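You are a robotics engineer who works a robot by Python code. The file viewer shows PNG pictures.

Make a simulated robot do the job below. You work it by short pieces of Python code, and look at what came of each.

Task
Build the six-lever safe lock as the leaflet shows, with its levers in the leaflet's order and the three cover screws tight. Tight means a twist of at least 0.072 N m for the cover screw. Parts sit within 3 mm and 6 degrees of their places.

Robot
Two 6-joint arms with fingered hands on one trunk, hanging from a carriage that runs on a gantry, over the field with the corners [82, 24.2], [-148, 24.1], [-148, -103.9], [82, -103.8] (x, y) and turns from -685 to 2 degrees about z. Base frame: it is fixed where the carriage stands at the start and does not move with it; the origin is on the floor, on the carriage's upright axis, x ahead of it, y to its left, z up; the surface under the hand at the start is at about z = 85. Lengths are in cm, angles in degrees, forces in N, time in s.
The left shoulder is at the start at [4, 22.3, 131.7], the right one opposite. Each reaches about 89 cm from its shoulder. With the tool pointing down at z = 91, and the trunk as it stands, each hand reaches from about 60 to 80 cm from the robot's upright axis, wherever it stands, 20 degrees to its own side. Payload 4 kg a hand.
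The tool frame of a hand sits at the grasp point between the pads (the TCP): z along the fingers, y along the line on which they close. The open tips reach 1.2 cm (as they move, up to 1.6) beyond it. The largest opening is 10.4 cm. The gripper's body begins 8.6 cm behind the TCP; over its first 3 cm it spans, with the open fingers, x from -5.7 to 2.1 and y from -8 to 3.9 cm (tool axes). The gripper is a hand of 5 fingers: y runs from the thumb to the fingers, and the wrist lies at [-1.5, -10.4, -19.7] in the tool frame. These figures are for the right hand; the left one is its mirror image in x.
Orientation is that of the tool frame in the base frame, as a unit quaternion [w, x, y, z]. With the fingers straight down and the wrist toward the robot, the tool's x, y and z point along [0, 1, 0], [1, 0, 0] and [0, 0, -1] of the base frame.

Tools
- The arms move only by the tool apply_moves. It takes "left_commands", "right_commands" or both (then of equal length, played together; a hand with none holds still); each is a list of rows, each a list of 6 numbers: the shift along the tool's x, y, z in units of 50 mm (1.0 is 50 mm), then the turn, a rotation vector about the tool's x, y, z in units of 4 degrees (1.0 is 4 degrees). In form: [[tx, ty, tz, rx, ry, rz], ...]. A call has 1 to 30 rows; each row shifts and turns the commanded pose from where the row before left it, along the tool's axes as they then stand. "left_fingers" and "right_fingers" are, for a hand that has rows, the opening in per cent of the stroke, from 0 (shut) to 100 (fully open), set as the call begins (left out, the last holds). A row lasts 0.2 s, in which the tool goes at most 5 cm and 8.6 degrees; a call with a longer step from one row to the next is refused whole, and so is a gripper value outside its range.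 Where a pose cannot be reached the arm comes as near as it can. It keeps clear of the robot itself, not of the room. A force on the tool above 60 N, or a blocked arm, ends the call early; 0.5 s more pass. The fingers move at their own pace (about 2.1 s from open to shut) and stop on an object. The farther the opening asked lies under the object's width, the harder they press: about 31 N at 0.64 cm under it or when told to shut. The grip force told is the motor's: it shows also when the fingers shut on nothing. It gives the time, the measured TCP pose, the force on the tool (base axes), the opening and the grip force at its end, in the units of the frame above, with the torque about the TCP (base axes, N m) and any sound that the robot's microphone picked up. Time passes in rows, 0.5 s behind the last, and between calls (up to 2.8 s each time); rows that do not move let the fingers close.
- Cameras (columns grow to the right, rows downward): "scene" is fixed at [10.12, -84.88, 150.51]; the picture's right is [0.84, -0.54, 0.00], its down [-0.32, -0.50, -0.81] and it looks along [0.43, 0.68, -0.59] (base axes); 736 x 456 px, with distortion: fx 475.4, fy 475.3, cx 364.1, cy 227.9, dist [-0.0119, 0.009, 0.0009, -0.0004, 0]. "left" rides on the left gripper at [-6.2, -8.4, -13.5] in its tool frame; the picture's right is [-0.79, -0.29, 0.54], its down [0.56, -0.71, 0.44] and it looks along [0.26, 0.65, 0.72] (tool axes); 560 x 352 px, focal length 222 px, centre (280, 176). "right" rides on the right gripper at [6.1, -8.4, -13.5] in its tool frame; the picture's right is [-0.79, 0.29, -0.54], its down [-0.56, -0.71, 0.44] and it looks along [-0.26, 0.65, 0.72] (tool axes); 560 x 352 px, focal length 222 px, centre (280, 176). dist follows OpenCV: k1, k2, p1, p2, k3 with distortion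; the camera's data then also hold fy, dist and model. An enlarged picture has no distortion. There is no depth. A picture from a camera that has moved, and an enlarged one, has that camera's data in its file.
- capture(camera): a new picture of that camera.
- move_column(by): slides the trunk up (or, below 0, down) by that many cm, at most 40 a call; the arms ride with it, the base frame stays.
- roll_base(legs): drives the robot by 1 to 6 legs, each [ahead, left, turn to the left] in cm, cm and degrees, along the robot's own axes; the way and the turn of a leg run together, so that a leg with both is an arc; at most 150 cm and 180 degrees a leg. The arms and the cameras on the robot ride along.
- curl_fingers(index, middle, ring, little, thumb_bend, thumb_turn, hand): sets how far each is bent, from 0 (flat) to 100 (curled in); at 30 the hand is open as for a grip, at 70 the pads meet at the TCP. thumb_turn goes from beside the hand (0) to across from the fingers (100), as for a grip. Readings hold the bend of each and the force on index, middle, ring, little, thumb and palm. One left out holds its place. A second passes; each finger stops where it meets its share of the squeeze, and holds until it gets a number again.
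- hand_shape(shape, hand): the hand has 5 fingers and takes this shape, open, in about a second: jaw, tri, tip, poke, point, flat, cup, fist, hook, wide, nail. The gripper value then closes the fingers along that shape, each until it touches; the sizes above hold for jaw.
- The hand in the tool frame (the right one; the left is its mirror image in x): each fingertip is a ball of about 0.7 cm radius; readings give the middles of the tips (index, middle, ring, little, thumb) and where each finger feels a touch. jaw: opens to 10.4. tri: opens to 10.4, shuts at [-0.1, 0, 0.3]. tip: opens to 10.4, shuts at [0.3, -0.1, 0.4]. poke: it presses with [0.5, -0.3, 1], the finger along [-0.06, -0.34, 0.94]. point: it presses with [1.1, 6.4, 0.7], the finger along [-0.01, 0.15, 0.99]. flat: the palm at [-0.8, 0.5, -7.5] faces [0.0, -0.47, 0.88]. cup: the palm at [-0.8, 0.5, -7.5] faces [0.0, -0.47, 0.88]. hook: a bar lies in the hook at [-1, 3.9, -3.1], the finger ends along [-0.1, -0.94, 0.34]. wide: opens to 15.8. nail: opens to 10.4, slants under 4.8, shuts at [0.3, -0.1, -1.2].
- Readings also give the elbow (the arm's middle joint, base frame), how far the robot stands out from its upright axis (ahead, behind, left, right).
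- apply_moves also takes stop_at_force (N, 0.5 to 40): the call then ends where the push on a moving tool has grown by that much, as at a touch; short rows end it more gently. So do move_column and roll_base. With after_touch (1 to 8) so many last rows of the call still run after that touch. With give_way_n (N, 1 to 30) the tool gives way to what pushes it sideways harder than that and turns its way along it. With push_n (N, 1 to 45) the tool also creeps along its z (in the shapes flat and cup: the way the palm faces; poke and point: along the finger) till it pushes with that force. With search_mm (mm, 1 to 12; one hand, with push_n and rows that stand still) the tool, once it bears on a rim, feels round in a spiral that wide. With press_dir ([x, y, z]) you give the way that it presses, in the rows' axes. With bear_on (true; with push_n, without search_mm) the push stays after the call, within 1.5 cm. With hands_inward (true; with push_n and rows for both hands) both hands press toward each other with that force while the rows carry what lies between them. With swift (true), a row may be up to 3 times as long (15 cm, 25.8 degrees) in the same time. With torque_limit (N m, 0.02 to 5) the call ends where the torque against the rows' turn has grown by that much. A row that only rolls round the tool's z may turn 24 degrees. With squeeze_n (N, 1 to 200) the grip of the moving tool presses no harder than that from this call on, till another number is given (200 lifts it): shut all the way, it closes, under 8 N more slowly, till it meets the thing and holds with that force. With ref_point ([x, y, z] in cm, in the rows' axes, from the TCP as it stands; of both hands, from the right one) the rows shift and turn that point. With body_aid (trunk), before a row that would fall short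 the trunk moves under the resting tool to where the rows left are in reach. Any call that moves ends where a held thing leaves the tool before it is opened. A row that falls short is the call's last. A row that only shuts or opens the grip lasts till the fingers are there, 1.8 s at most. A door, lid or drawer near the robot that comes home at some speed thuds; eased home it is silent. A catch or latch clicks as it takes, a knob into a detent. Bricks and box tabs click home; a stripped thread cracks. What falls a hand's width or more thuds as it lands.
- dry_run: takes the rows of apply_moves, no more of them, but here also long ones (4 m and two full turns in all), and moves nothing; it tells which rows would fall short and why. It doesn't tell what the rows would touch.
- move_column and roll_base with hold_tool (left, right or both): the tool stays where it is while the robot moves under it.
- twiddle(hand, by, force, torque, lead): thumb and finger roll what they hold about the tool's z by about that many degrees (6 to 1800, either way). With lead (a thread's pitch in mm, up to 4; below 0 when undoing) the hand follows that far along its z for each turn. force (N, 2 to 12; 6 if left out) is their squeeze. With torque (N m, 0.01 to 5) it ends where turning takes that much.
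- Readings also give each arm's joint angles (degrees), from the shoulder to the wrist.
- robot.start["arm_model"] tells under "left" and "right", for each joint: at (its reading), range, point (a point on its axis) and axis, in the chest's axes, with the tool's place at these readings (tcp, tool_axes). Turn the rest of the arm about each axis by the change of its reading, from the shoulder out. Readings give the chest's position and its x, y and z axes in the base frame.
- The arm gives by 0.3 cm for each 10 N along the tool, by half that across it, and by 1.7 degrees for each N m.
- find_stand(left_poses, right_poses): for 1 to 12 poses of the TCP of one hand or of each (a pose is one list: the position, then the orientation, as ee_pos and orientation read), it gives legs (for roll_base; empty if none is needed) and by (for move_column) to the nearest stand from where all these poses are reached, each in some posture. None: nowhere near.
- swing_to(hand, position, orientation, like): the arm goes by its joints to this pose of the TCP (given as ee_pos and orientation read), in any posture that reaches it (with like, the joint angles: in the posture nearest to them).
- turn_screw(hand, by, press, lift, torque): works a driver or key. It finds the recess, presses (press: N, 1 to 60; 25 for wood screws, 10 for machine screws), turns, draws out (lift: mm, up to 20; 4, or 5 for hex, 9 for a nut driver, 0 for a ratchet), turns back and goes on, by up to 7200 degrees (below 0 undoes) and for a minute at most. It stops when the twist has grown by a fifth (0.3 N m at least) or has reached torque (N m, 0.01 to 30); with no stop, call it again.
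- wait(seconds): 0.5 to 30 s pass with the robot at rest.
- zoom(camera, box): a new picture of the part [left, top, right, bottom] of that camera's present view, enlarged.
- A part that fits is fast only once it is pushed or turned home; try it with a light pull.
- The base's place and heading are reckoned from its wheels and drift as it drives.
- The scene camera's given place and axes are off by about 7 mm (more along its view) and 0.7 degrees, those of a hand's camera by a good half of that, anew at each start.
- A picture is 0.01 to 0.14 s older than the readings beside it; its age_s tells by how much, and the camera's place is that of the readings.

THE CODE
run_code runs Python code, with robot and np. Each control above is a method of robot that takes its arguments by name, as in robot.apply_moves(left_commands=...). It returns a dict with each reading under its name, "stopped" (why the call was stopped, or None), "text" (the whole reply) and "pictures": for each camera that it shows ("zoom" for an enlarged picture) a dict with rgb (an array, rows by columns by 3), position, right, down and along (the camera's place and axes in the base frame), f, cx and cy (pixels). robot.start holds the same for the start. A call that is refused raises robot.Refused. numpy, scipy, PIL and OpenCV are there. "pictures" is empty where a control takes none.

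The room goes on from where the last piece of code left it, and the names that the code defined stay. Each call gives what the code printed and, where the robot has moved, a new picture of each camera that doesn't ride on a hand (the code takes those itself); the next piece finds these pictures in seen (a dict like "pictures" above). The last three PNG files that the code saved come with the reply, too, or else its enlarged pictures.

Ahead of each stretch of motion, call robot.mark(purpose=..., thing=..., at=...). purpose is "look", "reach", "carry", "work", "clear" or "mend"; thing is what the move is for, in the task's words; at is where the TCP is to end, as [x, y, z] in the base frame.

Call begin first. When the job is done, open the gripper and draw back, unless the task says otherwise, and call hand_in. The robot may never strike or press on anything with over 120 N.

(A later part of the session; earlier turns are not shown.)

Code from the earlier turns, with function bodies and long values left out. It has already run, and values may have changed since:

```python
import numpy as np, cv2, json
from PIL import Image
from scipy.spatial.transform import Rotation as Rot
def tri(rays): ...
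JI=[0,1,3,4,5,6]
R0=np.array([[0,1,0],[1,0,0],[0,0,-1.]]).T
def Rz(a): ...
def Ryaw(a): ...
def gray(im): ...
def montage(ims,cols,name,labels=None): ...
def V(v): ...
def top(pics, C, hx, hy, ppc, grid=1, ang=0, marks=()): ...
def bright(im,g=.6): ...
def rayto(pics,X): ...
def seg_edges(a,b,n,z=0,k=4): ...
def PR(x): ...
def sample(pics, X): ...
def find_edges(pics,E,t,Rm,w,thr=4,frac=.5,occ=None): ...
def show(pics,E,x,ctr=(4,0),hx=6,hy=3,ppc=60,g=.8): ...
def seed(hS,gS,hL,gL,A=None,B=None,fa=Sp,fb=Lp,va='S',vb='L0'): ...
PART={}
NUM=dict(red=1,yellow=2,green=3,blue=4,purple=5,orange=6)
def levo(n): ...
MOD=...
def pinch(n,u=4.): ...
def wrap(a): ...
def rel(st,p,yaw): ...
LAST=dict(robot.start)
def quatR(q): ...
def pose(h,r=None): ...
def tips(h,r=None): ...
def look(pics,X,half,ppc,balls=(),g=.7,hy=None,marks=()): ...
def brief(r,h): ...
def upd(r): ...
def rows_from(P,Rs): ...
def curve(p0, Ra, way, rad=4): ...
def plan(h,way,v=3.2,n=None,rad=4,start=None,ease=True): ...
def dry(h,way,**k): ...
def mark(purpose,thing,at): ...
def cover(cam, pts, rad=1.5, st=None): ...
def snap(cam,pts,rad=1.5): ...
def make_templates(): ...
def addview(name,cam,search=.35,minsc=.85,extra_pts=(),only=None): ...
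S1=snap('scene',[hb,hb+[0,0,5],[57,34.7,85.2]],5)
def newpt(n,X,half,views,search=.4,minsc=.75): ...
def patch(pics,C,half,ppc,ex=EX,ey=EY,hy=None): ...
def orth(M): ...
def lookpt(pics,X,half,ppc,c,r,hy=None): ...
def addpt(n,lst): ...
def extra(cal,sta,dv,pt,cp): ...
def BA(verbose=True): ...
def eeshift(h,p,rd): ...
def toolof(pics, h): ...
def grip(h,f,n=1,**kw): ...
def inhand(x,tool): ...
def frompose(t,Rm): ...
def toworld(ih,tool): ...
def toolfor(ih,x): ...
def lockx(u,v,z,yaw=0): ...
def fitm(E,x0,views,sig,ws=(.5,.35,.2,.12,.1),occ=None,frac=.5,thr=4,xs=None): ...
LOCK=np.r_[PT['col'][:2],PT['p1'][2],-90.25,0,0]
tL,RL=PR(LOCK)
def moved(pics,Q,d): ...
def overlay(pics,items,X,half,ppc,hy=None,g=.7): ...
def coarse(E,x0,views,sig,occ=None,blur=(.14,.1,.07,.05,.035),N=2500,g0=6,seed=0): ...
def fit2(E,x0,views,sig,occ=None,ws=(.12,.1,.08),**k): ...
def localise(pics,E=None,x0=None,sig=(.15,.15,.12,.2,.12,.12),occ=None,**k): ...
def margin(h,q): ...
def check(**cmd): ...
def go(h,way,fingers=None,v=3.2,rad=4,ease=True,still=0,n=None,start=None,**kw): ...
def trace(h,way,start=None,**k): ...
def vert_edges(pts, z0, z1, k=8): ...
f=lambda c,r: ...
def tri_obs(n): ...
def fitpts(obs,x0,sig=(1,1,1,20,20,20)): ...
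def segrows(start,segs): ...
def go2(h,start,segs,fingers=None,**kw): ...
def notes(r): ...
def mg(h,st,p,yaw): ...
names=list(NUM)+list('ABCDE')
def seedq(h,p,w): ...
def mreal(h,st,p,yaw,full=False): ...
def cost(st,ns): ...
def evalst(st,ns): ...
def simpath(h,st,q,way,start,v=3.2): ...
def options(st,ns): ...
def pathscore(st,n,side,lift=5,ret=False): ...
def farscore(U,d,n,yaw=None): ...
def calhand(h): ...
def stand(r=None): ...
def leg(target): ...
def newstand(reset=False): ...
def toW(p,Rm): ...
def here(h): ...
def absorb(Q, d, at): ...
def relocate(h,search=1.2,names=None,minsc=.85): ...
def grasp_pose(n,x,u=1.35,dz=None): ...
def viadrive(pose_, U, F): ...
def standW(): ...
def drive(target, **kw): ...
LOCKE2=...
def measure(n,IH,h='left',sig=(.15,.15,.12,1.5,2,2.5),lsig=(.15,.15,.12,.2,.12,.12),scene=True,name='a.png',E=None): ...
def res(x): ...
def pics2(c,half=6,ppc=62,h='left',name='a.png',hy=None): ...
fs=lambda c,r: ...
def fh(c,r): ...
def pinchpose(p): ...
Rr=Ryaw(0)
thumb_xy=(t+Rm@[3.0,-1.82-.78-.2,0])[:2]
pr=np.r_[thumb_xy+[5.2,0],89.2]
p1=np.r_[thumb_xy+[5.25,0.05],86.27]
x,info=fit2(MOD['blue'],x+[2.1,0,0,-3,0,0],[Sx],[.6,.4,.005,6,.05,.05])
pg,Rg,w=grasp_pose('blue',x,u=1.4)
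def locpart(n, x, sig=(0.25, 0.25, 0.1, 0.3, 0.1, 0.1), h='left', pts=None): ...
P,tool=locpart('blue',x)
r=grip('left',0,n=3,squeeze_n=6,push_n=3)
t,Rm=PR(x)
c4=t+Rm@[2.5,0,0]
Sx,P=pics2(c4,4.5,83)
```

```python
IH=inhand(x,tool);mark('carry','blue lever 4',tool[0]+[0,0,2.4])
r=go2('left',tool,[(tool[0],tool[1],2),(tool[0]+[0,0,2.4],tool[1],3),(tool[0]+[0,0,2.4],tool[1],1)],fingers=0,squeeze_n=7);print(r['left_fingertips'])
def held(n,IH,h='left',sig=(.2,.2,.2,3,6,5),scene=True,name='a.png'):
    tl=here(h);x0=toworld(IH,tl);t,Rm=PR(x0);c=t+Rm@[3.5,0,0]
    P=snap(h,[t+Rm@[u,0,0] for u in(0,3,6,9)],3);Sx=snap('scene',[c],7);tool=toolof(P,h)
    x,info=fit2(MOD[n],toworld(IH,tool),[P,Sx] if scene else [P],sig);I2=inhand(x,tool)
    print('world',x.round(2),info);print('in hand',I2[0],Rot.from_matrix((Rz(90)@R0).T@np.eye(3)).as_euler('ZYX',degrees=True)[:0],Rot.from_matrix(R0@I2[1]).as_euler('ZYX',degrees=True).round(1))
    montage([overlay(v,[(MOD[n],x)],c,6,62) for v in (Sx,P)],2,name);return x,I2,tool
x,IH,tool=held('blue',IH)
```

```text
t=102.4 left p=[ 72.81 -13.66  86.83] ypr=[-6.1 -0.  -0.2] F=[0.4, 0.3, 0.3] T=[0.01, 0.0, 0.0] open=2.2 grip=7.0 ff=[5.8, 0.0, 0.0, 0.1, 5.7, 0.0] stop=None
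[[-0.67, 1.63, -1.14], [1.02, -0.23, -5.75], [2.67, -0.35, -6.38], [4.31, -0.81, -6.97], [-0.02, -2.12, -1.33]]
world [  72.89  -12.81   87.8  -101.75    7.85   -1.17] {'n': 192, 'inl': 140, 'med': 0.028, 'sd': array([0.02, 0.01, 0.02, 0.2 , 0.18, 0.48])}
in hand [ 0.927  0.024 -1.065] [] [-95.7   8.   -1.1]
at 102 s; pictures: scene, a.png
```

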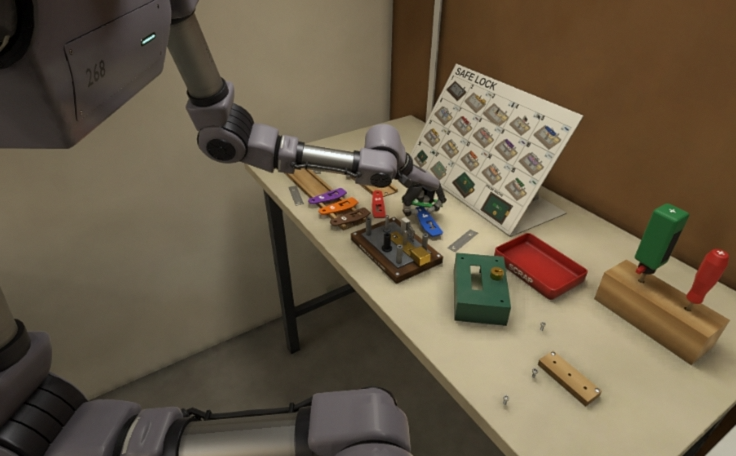

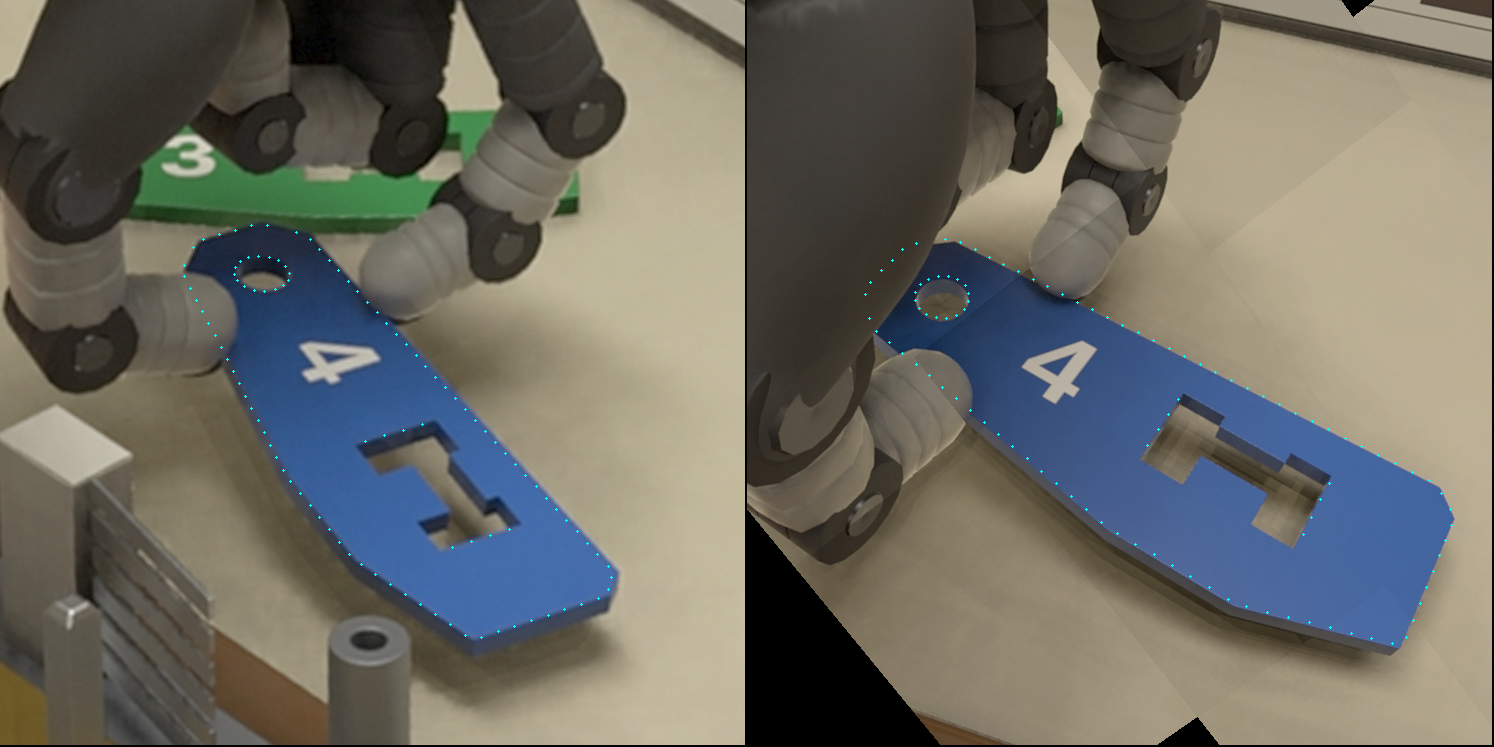

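```python
x,IH,tool=held('blue',IH)
r=upd(robot.wait(seconds=1.0));brief(r,'left');print(r['left_fingertips'])
x,IH,tool=held('blue',IH)
```

```text
world [  72.89  -12.81   87.8  -101.74    7.86   -1.3 ] {'n': 192, 'inl': 129, 'med': 0.03, 'sd': array([0.02, 0.01, 0.02, 0.2 , 0.18, 0.48])}
in hand [ 0.925  0.022 -1.066] [] [-95.7   8.   -1.3]
t=103.4 left p=[ 72.84 -13.68  86.83] ypr=[-6.1  0.2 -0.1] F=[0.1, -0.3, 0.2] T=[0.03, 0.01, 0.02] open=2.2 grip=7.4 ff=[5.8, 0.0, 0.0, 0.0, 5.8, 0.0] stop=None
[[-0.67, 1.63, -1.14], [1.02, -0.23, -5.75], [2.67, -0.35, -6.38], [4.31, -0.81, -6.97], [-0.02, -2.12, -1.33]]
world [  72.9   -12.83   87.8  -101.61    7.85   -1.82] {'n': 193, 'inl': 116, 'med': 0.031, 'sd': array([0.02, 0.02, 0.02, 0.2 , 0.19, 0.46])}
in hand [ 0.925  0.007 -1.07 ] [] [-95.6   8.   -1.8]
at 103 s; pictures: scene, a.png
```

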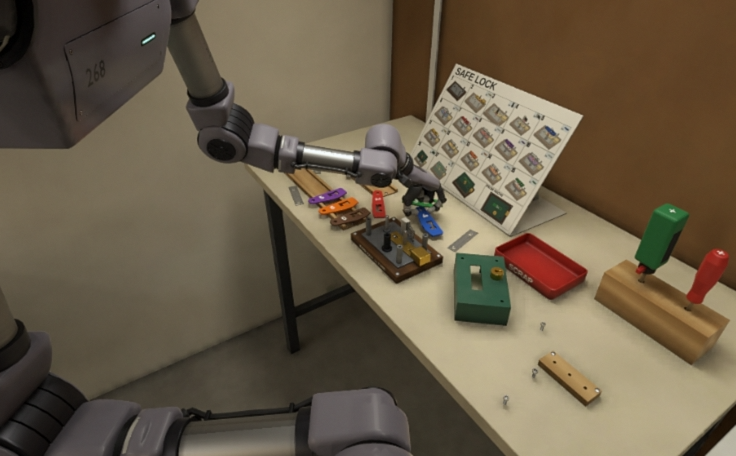

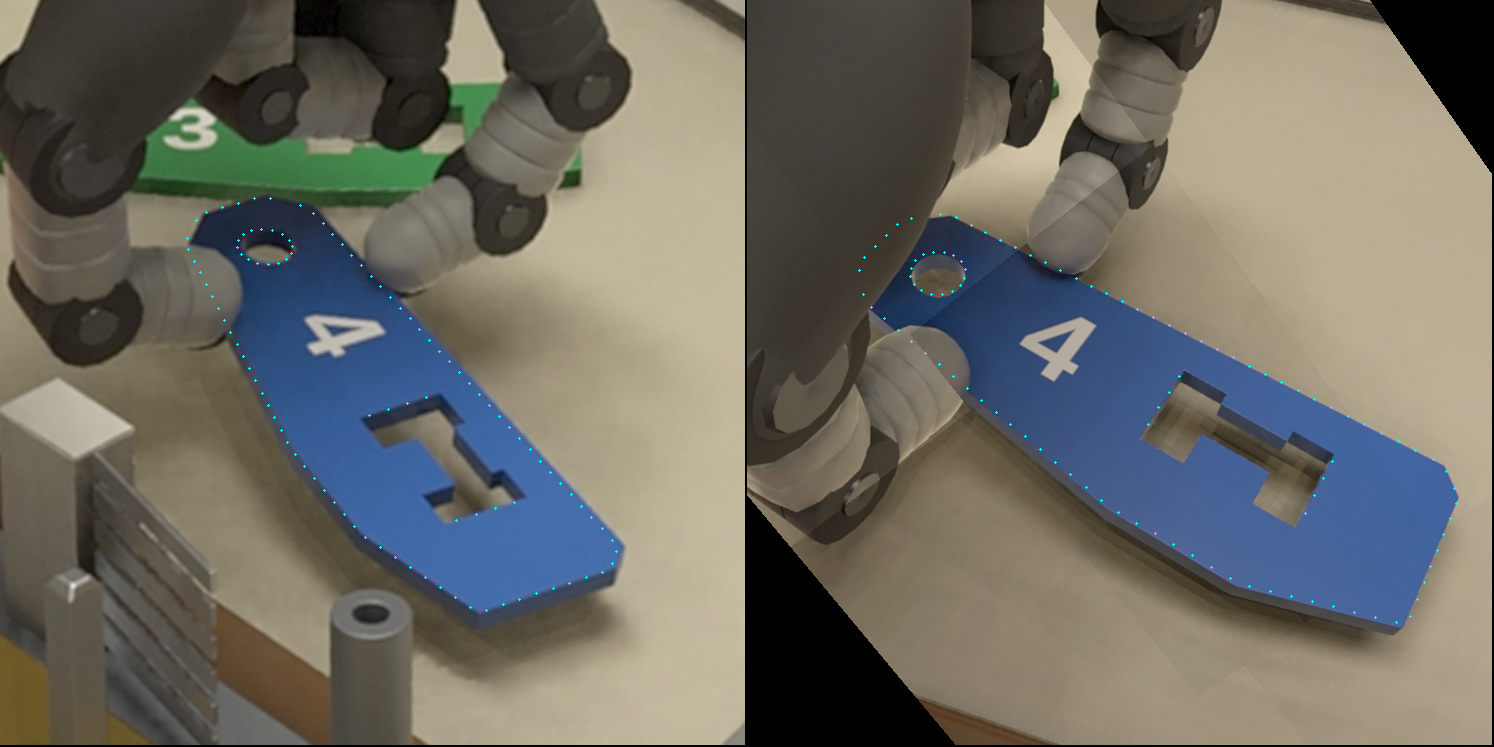

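```python
hov=toolfor(IH,lockx(-.03,.02,4+2.5+.35));print(hov[0],Rot.from_matrix(hov[1]@R0.T).as_euler('ZYX',degrees=True))
mark('carry','blue lever 4',hov[0])
r=go('left',[(np.r_[tool[0][:2],hov[0][2]+1],hov[1]),(hov[0]+[1,0,1],hov[1]),hov],start=tool,v=1.6,rad=3,fingers=0,squeeze_n=8.5);print(r['left_fingertips'])
x,tool,P,Sx=measure('blue',IH,sig=(.2,.2,.15,2,5,4));print(inhand(x,tool)[0],Rot.from_matrix(R0@inhand(x,tool)[1]).as_euler('ZYX',degrees=True))
```

```text
[ 61.622 -16.111  93.338] [ 5.28  -0.986 -8.171]
t=106.8 left p=[ 61.73 -16.08  93.29] ypr=[ 5.  -0.8 -7.8] F=[-0.7, -0.4, 0.1] T=[0.0, -0.02, -0.01] open=2.14 grip=8.6 ff=[7.8, 0.0, 0.0, 0.0, 7.9, 0.0] stop=None

[[-0.67, 1.63, -1.14], [1.02, -0.23, -5.75], [2.72, -0.44, -6.52], [4.31, -0.81, -6.97], [-0.02, -2.12, -1.33]]
localise [-0.095 -0.117 -0.101  0.041  0.028  0.06 ] {'n': 236, 'inl': 207, 'med': 0.012, 'sd': array([0.01, 0.01, 0.02, 0.07, 0.1 , 0.1 ])}
hole [0.   0.13 6.87] stump hole [6.77 0.06 6.79] ypr [-0.6  0.7  2.5] {'n': 195, 'inl': 187, 'med': 0.01, 'sd': array([0.02, 0.01, 0.02, 0.17, 0.14, 0.32])}
[ 0.93   0.028 -0.964] [-96.189   8.571   0.748]
at 107 s; pictures: scene, a.png
```

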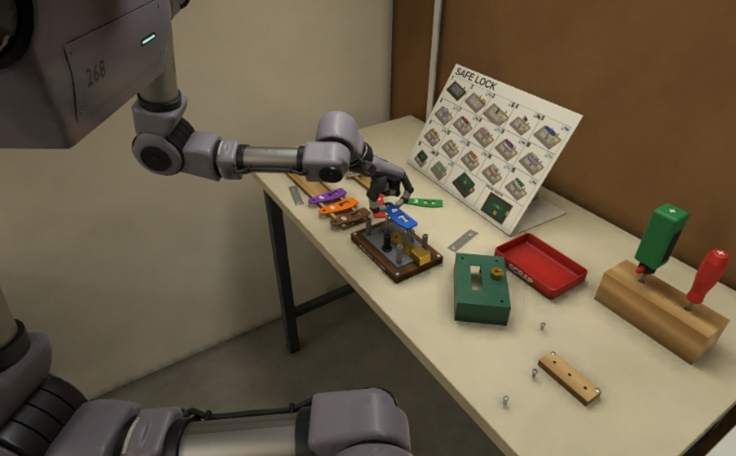

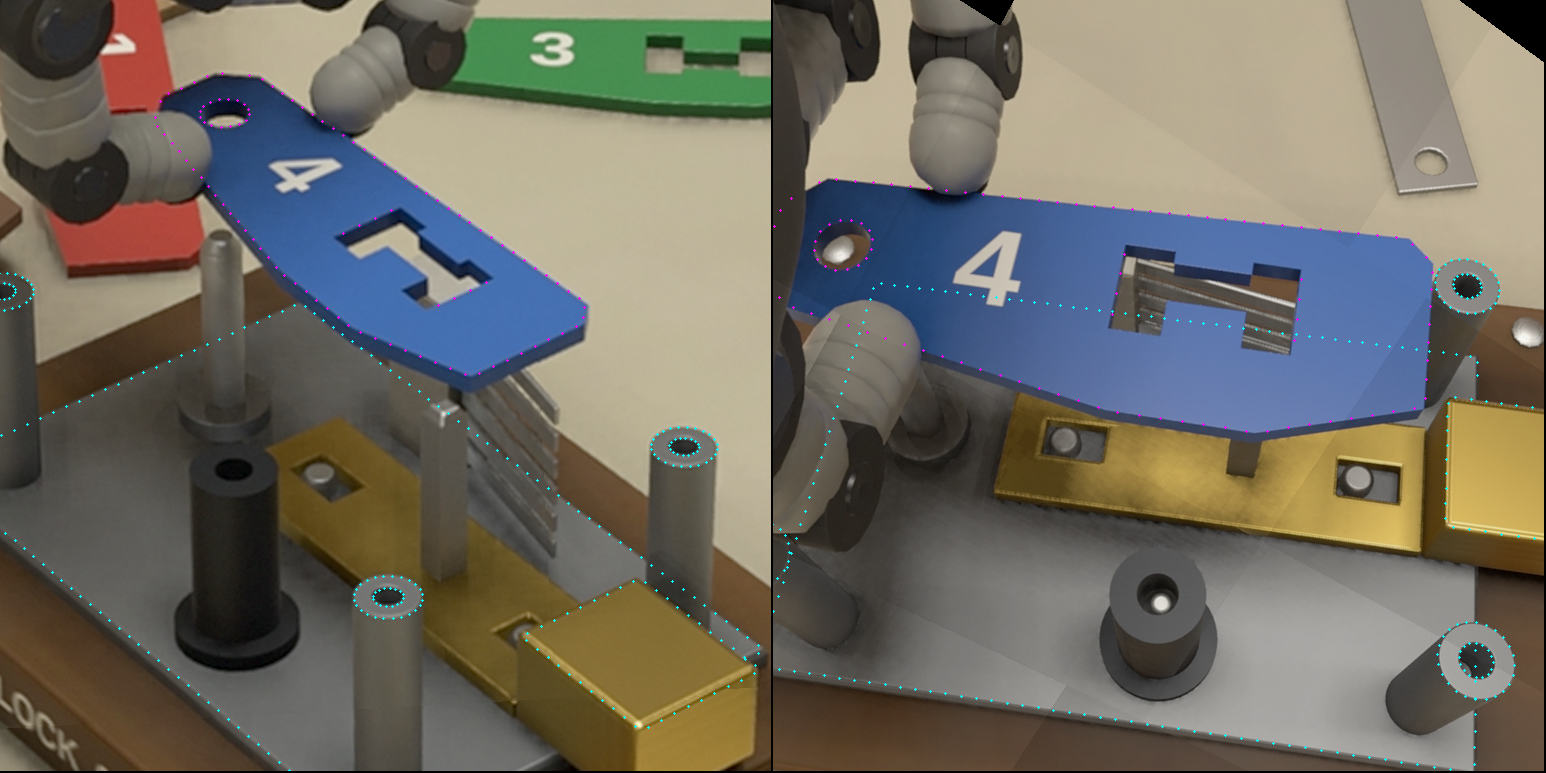

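```python
ctr=tL+RL@[5,0,3.6]
for nm,px,uv in (('pivot',(219,236),(-.03,.02)),('stump',(444,408),(6.70,.01))):
    o,dd=rayto(Sx,lookpt(Sx,ctr,7,55,*px));X,e=tri([(o,dd),(tL+RL@[*uv,0],np.array([0,0,1.]))]);print(nm,(X-tL)@RL,e)
PIV=np.array([-.04,.02]);IH=inhand(x,tool)
def at(z,yaw=0,du=0,dv=0,pitch=0):
    xt=lockx(PIV[0]+du,PIV[1]+dv,z,yaw);xt[4]=pitch;return toolfor(IH,xt)
mark('carry','blue lever 4',at(2.9)[0])
r=go2('left',tool,[at(4.9,-.3)+(5,),at(4.5,-.3)+(2,),at(3.9,-.3)+(3,),at(3.1,-.3)+(3,)],stop_at_force=2.5);print(r['left_fingertips'])
x,tool,P,Sx=measure('blue',IH,sig=(.15,.15,.15,2,4,3))
```

```text
pivot [-0.042  0.003  4.156] [0.020662376207639076, 0.020662376207648606]
stump [6.703 0.014 4.057] [0.005203775008720621, 0.005203775008707946]
t=109.9 left p=[ 61.45 -16.04  89.53] ypr=[ 5.6  1.5 -8.3] F=[-0.1, -1.2, -0.1] T=[0.03, -0.02, -0.05] open=2.15 grip=8.2 ff=[8.1, 0.1, 0.0, 0.1, 7.7, 0.1] stop=None
[[-0.67, 1.63, -1.14], [1.02, -0.23, -5.75], [2.72, -0.44, -6.52], [4.31, -0.81, -6.97], [-0.02, -2.12, -1.33]]
localise [ 0.014  0.003 -0.14  -0.057 -0.005 -0.017] {'n': 254, 'inl': 222, 'med': 0.012, 'sd': array([0.01, 0.01, 0.02, 0.07, 0.09, 0.09])}
hole [ 0.01 -0.    3.17] stump hole [6.75 0.06 2.55] ypr [0.5 5.2 1.3] {'n': 193, 'inl': 182, 'med': 0.01, 'sd': array([0.02, 0.01, 0.02, 0.18, 0.2 , 0.35])}
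at 110 s; pictures: scene, a.png
```

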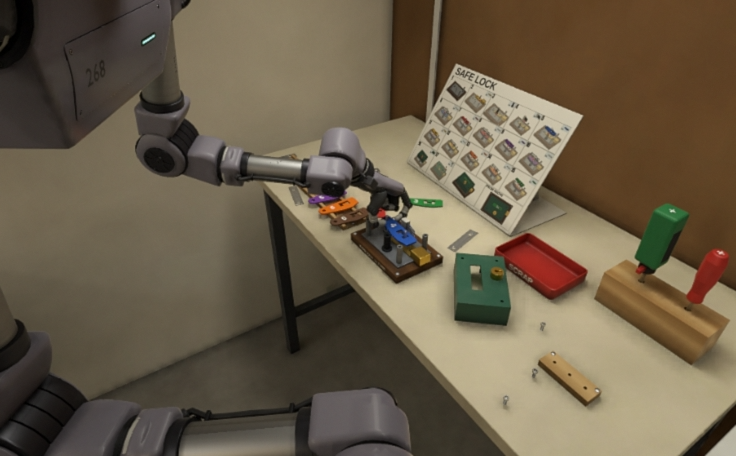

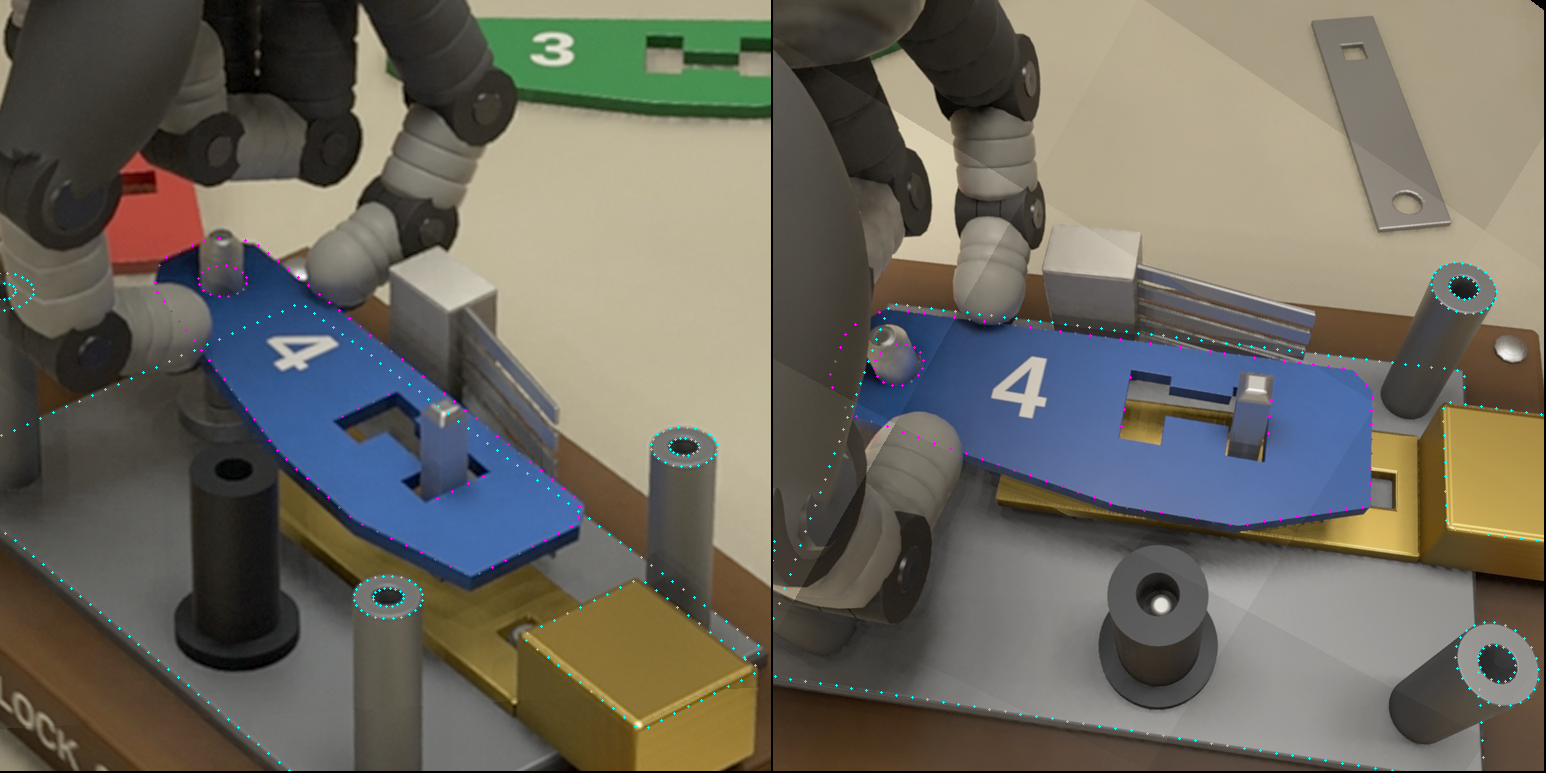

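```python
mark('carry','blue lever 4',tool[0]+[0,0,-.7])
r=go2('left',tool,[(tool[0]+[0,0,-.7],tool[1],3)],stop_at_force=2.5)
mark('clear','blue lever 4',tool[0]+[0,0,-.7])
r=grip('left',36)
def seated(n,z,h='left',name='a.png'):
    ctr=tL+RL@[5,0,3.6];P=snap(h,[tL+RL@[u,v,zz] for u in(0,4,8,12) for v in(-4,2) for zz in(0,4)],2.5);Sx=snap('scene',[ctr],9)
    P,Q,d=localise(P,LOCKE2);tool=toolof(P,h)
    x,info=fit2(MOD[n],lockx(PIV[0],PIV[1],z),[P,Sx],(.08,.08,.25,1.5,2.5,2));t,Rm=PR(x)
    print('want z',z,'hole',((t-tL)@RL).round(2),'stump hole',((t+Rm@[6.77,0,0]-tL)@RL).round(2),'ypr',(x[3:]-[LOCK[3],0,0]).round(1),info)
    montage([overlay(v,[(MOD[n],x)],tL+RL@[4.5,0,2.3],6.5,59) for v in (Sx,P)],2,name);return x,tool
x,tool=seated('blue',.77)
```

```text
t=110.9 left p=[ 61.5  -16.17  88.92] ypr=[ 5.6  1.5 -8.3] F=[-0.5, -2.0, 0.9] T=[0.04, 0.01, -0.03] open=2.15 grip=9.3 ff=[8.3, 0.0, 0.1, 0.0, 8.6, 0.0] stop=None
t=112.4 left p=[ 61.64 -16.02  89.1 ] ypr=[ 5.6  1.4 -8.4] F=[-0.7, 2.1, 3.2] T=[-0.01, 0.0, -0.02] open=3.72 grip=0.1 ff=[0.0, 3.5, 0.1, 0.1, 0.1, 0.0] stop=None
tips [[-0.86, 2.46, -1.28], [0.98, -0.32, -4.93], [2.59, -0.66, -5.55], [4.22, -0.9, -6.2], [0.01, -2.65, -1.32]]
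localise [ 0.071  0.042 -0.129  0.005  0.022 -0.001] {'n': 238, 'inl': 211, 'med': 0.012, 'sd': array([0.01, 0.01, 0.02, 0.07, 0.09, 0.09])}
want z 0.77 hole [-0.01 -0.06  0.92] stump hole [ 6.76 -0.01  0.85] ypr [0.4 0.6 1. ] {'n': 184, 'inl': 164, 'med': 0.013, 'sd': array([0.02, 0.01, 0.02, 0.17, 0.18, 0.39])}
at 112 s; pictures: scene, a.png
```

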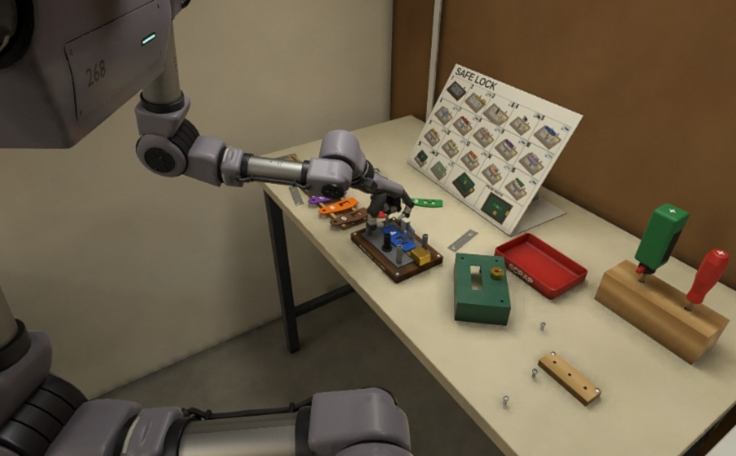

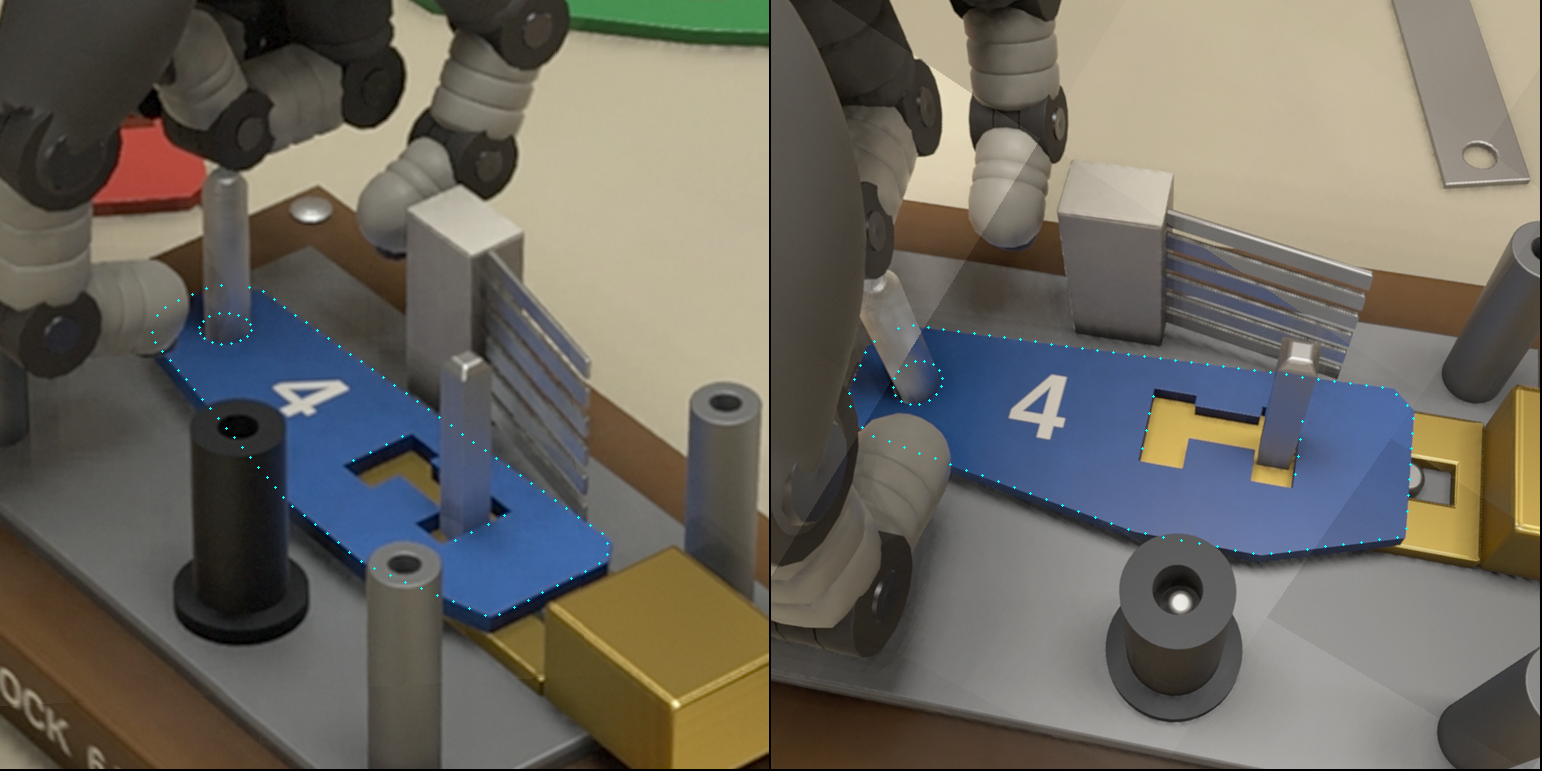

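```python
L0v=V('L0');L1v=V('L1')
Image.fromarray(bright(top(L0v,np.array([64,16,86.22]),21,16,36,grid=2),.8)).save('a.png')
Image.fromarray(bright(top(S1,np.array([57,35,85.2]),4.5,6,70,grid=1),.7)).save('b.png') if False else None
Sx=snap('scene',[[57,34.7,85.2],[52,34,85],[62,37,85]],5)
montage([bright(top(v,np.array([56.5,34.5,85.22]),4.5,6.5,65,grid=1),.7) for v in (L0v,Sx)],2,'b.png')
```

```text
at 112 s; pictures: a.png, b.png
```

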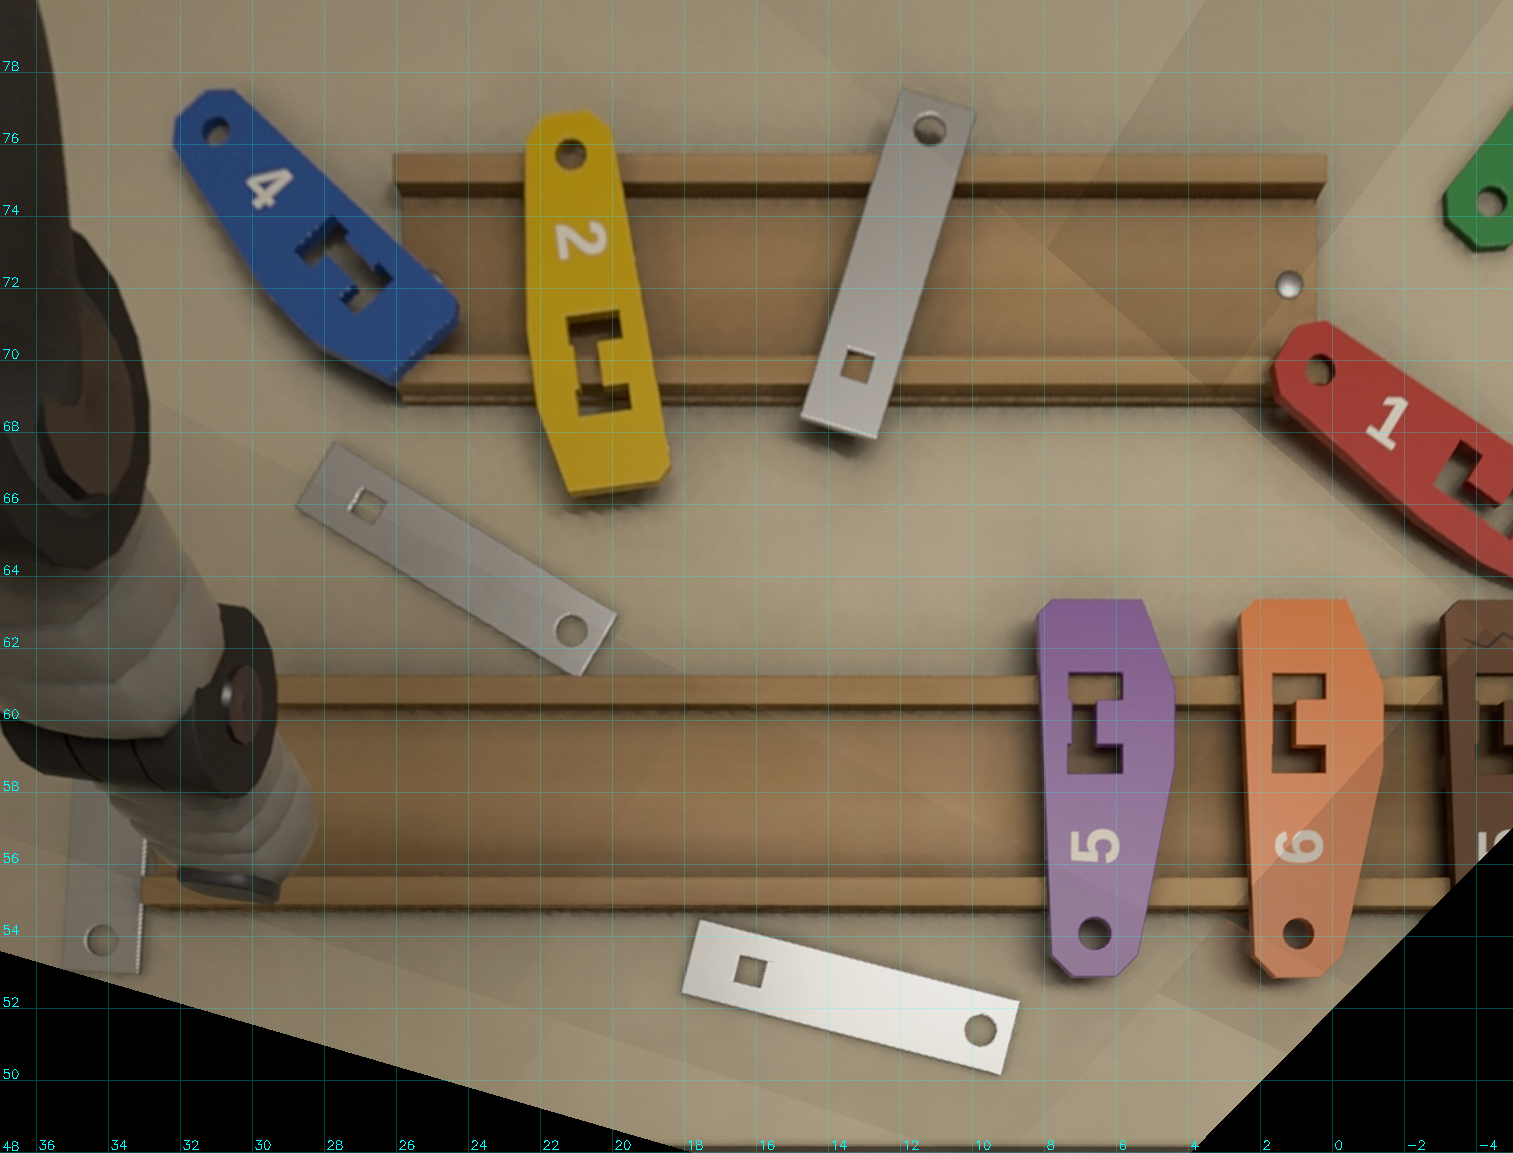

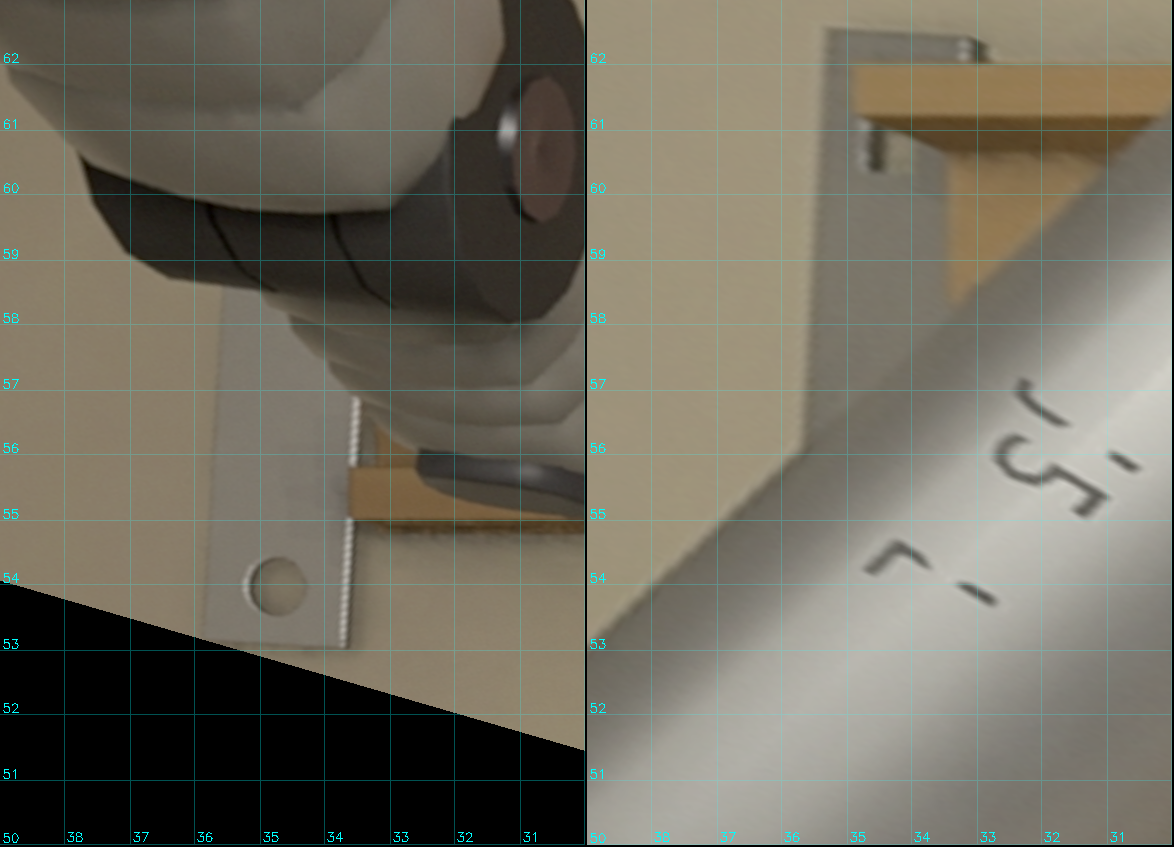

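```python
NAIL=np.array([-.42,-.1,-.64]);TH={n:(.39 if n in NUM else .22) for n in names}
def grasp_pose(n,x,u=1.35):
    t,Rm=PR(x)
    if n in NUM:
        b=1.7+.1*NUM[n];vt=1.17+(u+.6)*.35/9.3;vb=-1.17-(u+.6)/5.17*(b-1.17);ang=(2.15-np.degrees(np.arctan((b-1.17)/5.17)))/2;w=vt-vb
    else:vt,vb,ang,w=1.07,-1.07,0,2.14
    Rg=Rm@Rz(90+ang+np.degrees(np.arctan(.6/(w+1.3))))@R0
    c=t+Rm@[u,(vt+vb)/2,-TH[n]];return c-Rg@NAIL,Rg,w
def ypr(Rm):return Rot.from_matrix(Rm@R0.T).as_euler('ZYX',degrees=True)
def simw(h,st,way,start,q=None,**k):
    q=np.array(LAST[h+'_joint angles'])[JI] if q is None else q
    q2,m,s6,dj=simpath(h,st,q,way,start,**k);return q2.round(),round(m,1),round(s6),round(dj)
pg,Rg,w=grasp_pose('A',PART['A'],1.3);sw=standW();tool=here('left');print(pg,ypr(Rg))
for d in ((6,8),(6,12),(8,12),(8,16),(10,10)):
    F=sw+[*d,0,0];pre=viadrive((pg+[0,0,3.2],Rg),F,sw);low=viadrive((pg-[0,0,.3],Rg),F,sw)
    print(d,simw('left',sw,[(np.r_[tool[0][:2],93.5],tool[1]),(pre[0]+[0,0,3.5],pre[1]),pre,low],tool))
```

```text
[75.347 11.437 85.596] [-97.215  -0.004   0.008]
(6, 8) (array([   9.,   45.,   47.,   87.,  -75., -107.]), np.float64(20.2), 35, 17)
(6, 12) (array([  7.,  43.,  55.,  84., -73., -99.]), np.float64(20.2), 39, 15)
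(8, 12) (array([ -0.,  44.,  63.,  87., -70., -96.]), np.float64(20.2), 38, 15)
(8, 16) (array([  1.,  41.,  67.,  82., -70., -90.]), np.float64(20.2), 43, 13)
(10, 10) (array([ -6.,  47.,  66.,  91., -67., -96.]), np.float64(20.2), 34, 16)
at 112 s; pictures: none, as the robot has not moved
```

```python
F=sw+[6,8,0,0];pre=viadrive((pg+[0,0,3.2],Rg),F,sw)
mark('clear','blue lever 4',np.r_[tool[0][:2],93.5])
mark('reach','spacer',pg+[0,0,3.2])
r=go('left',[(np.r_[tool[0][:2],94.],tool[1]),(pre[0]+[0,0,4],pre[1]),pre],start=tool,rad=2.5,fingers=32)
r=drive(F)
def locpart(n,x,sig=(.25,.25,.12,.3,.1,.1),h='left',keep=False):
    t,Rm=PR(x);P=snap(h,[t+Rm@[u,0,0] for u in(0,3,6,9)],3);t0_=toolof(P,h);P,Q,d=localise(P,MOD[n],x,sig=sig)
    if keep:absorb(Q,d,t0_[0])
    return P,toolof(P,h)
P,tool=locpart('A',PART['A'],sig=(.4,.4,.1,.4,.1,.1),keep=True);print(tool[0],pg,LAST['left_fingertips'])
t,Rm=PR(PART['A']);c=t+Rm@[3,0,0];Sx=snap('scene',[c],7)
montage([overlay(v,[(MOD['A'],PART['A'])],c,6,62) for v in (Sx,P)],2,'a.png')
```

```text
t=116.7 left p=[69.17  3.4  88.72] ypr=[-97.5  -0.1  -0.3] F=[0.6, -0.9, 0.4] T=[0.0, 0.01, 0.02] open=3.34 grip=0.0 ff=[0.0, 0.1, 0.0, 0.0, 0.0, 0.1] stop=None

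drive [ 15.936 -16.161 -34.777 145.76 ] None []
localise [-0.091  0.083 -0.087  0.09  -0.002  0.001] {'n': 97, 'inl': 93, 'med': 0.006, 'sd': array([0.01, 0.03, 0.05, 0.15, 0.1 , 0.1 ])}
[75.348 11.445 88.575] [75.347 11.437 85.596] [[-0.81, 2.31, -1.22], [1.03, -0.3, -4.7], [2.59, -0.66, -5.55], [4.22, -0.9, -6.2], [-0.04, -2.49, -1.36]]
at 118 s; pictures: scene, a.png
```

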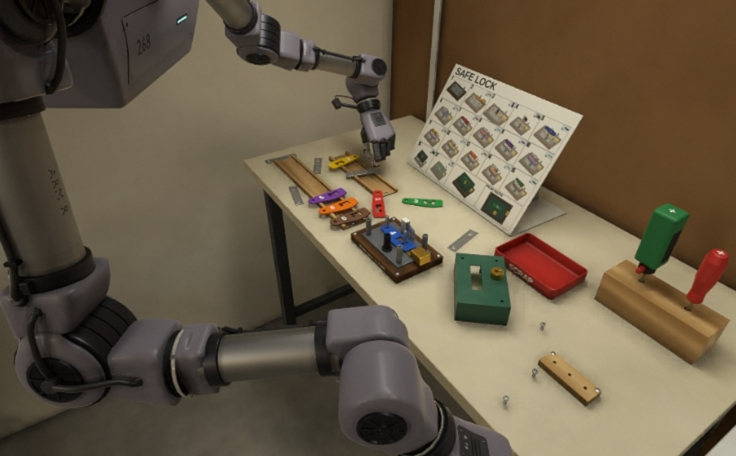

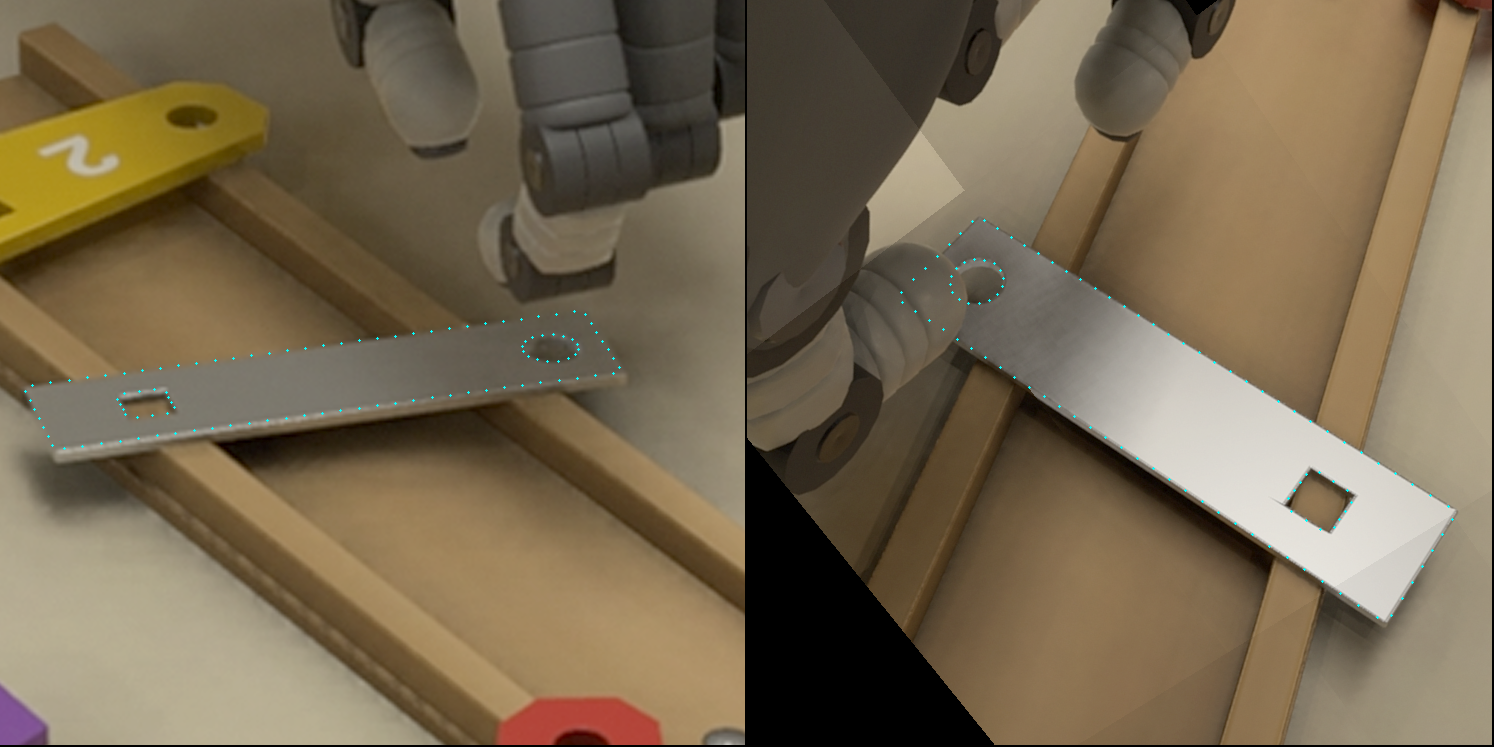

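```python
mark('reach','spacer',pg)
r=go2('left',tool,[(pg+[0,0,.7],Rg,5),(pg+[0,0,-.06],Rg,4)],stop_at_force=2.5)
P,tool=locpart('A',PART['A'],sig=(.15,.15,.12,.3,.1,.1));IH=inhand(PART['A'],tool);print(tool[0],IH[0])
if abs(IH[0][2]+.9)<.12:
    r=grip('left',0,n=4,squeeze_n=6)
    x,IH,tool=held('A',IH,sig=(.2,.2,.1,4,2,4))
```

```text
t=121.3 left p=[75.24 11.5  85.58] ypr=[-97.3   0.5  -0.1] F=[0.2, 0.8, 3.2] T=[0.06, -0.03, 0.0] open=3.36 grip=0.0 ff=[0.0, 0.0, 0.0, 0.0, 3.7, 0.0] stop=stopped in row 9 (left hand): the force on the tool changed by as much as was asked; the commanded pose now lies on the row's line, as far along as the tool got
stopped in row 9 (left hand): the force on the tool changed by as much as was asked; the commanded pose now lies on the row's line, as far along as the tool got
localise [ 0.005 -0.085 -0.031 -0.084  0.002  0.008] {'n': 102, 'inl': 100, 'med': 0.009, 'sd': array([0.01, 0.03, 0.04, 0.15, 0.1 , 0.1 ])}
[75.265 11.386 85.644] [ 0.931  0.059 -0.817]
t=123.6 left p=[75.18 11.34 85.7 ] ypr=[-97.2   0.2  -0.4] F=[-0.5, -0.1, 4.0] T=[0.01, 0.01, 0.0] open=1.42 grip=5.8 ff=[7.1, 0.0, 0.1, 0.0, 8.3, 0.1] stop=None
tips [[-0.73, 1.14, -1.07], [0.98, -0.3, -5.57], [2.73, -0.53, -6.38], [4.24, -0.69, -6.89], [0.04, -1.93, -1.25]]
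world [ 76.19  11.21  86.5  163.5    0.1   -1.47] {'n': 185, 'inl': 159, 'med': 0.017, 'sd': array([0.01, 0.01, 0.01, 0.14, 0.13, 0.31])}
in hand [ 0.992 -0.23  -0.8  ] [] [-99.2   0.4  -1.3]
at 124 s; pictures: scene, a.png
```

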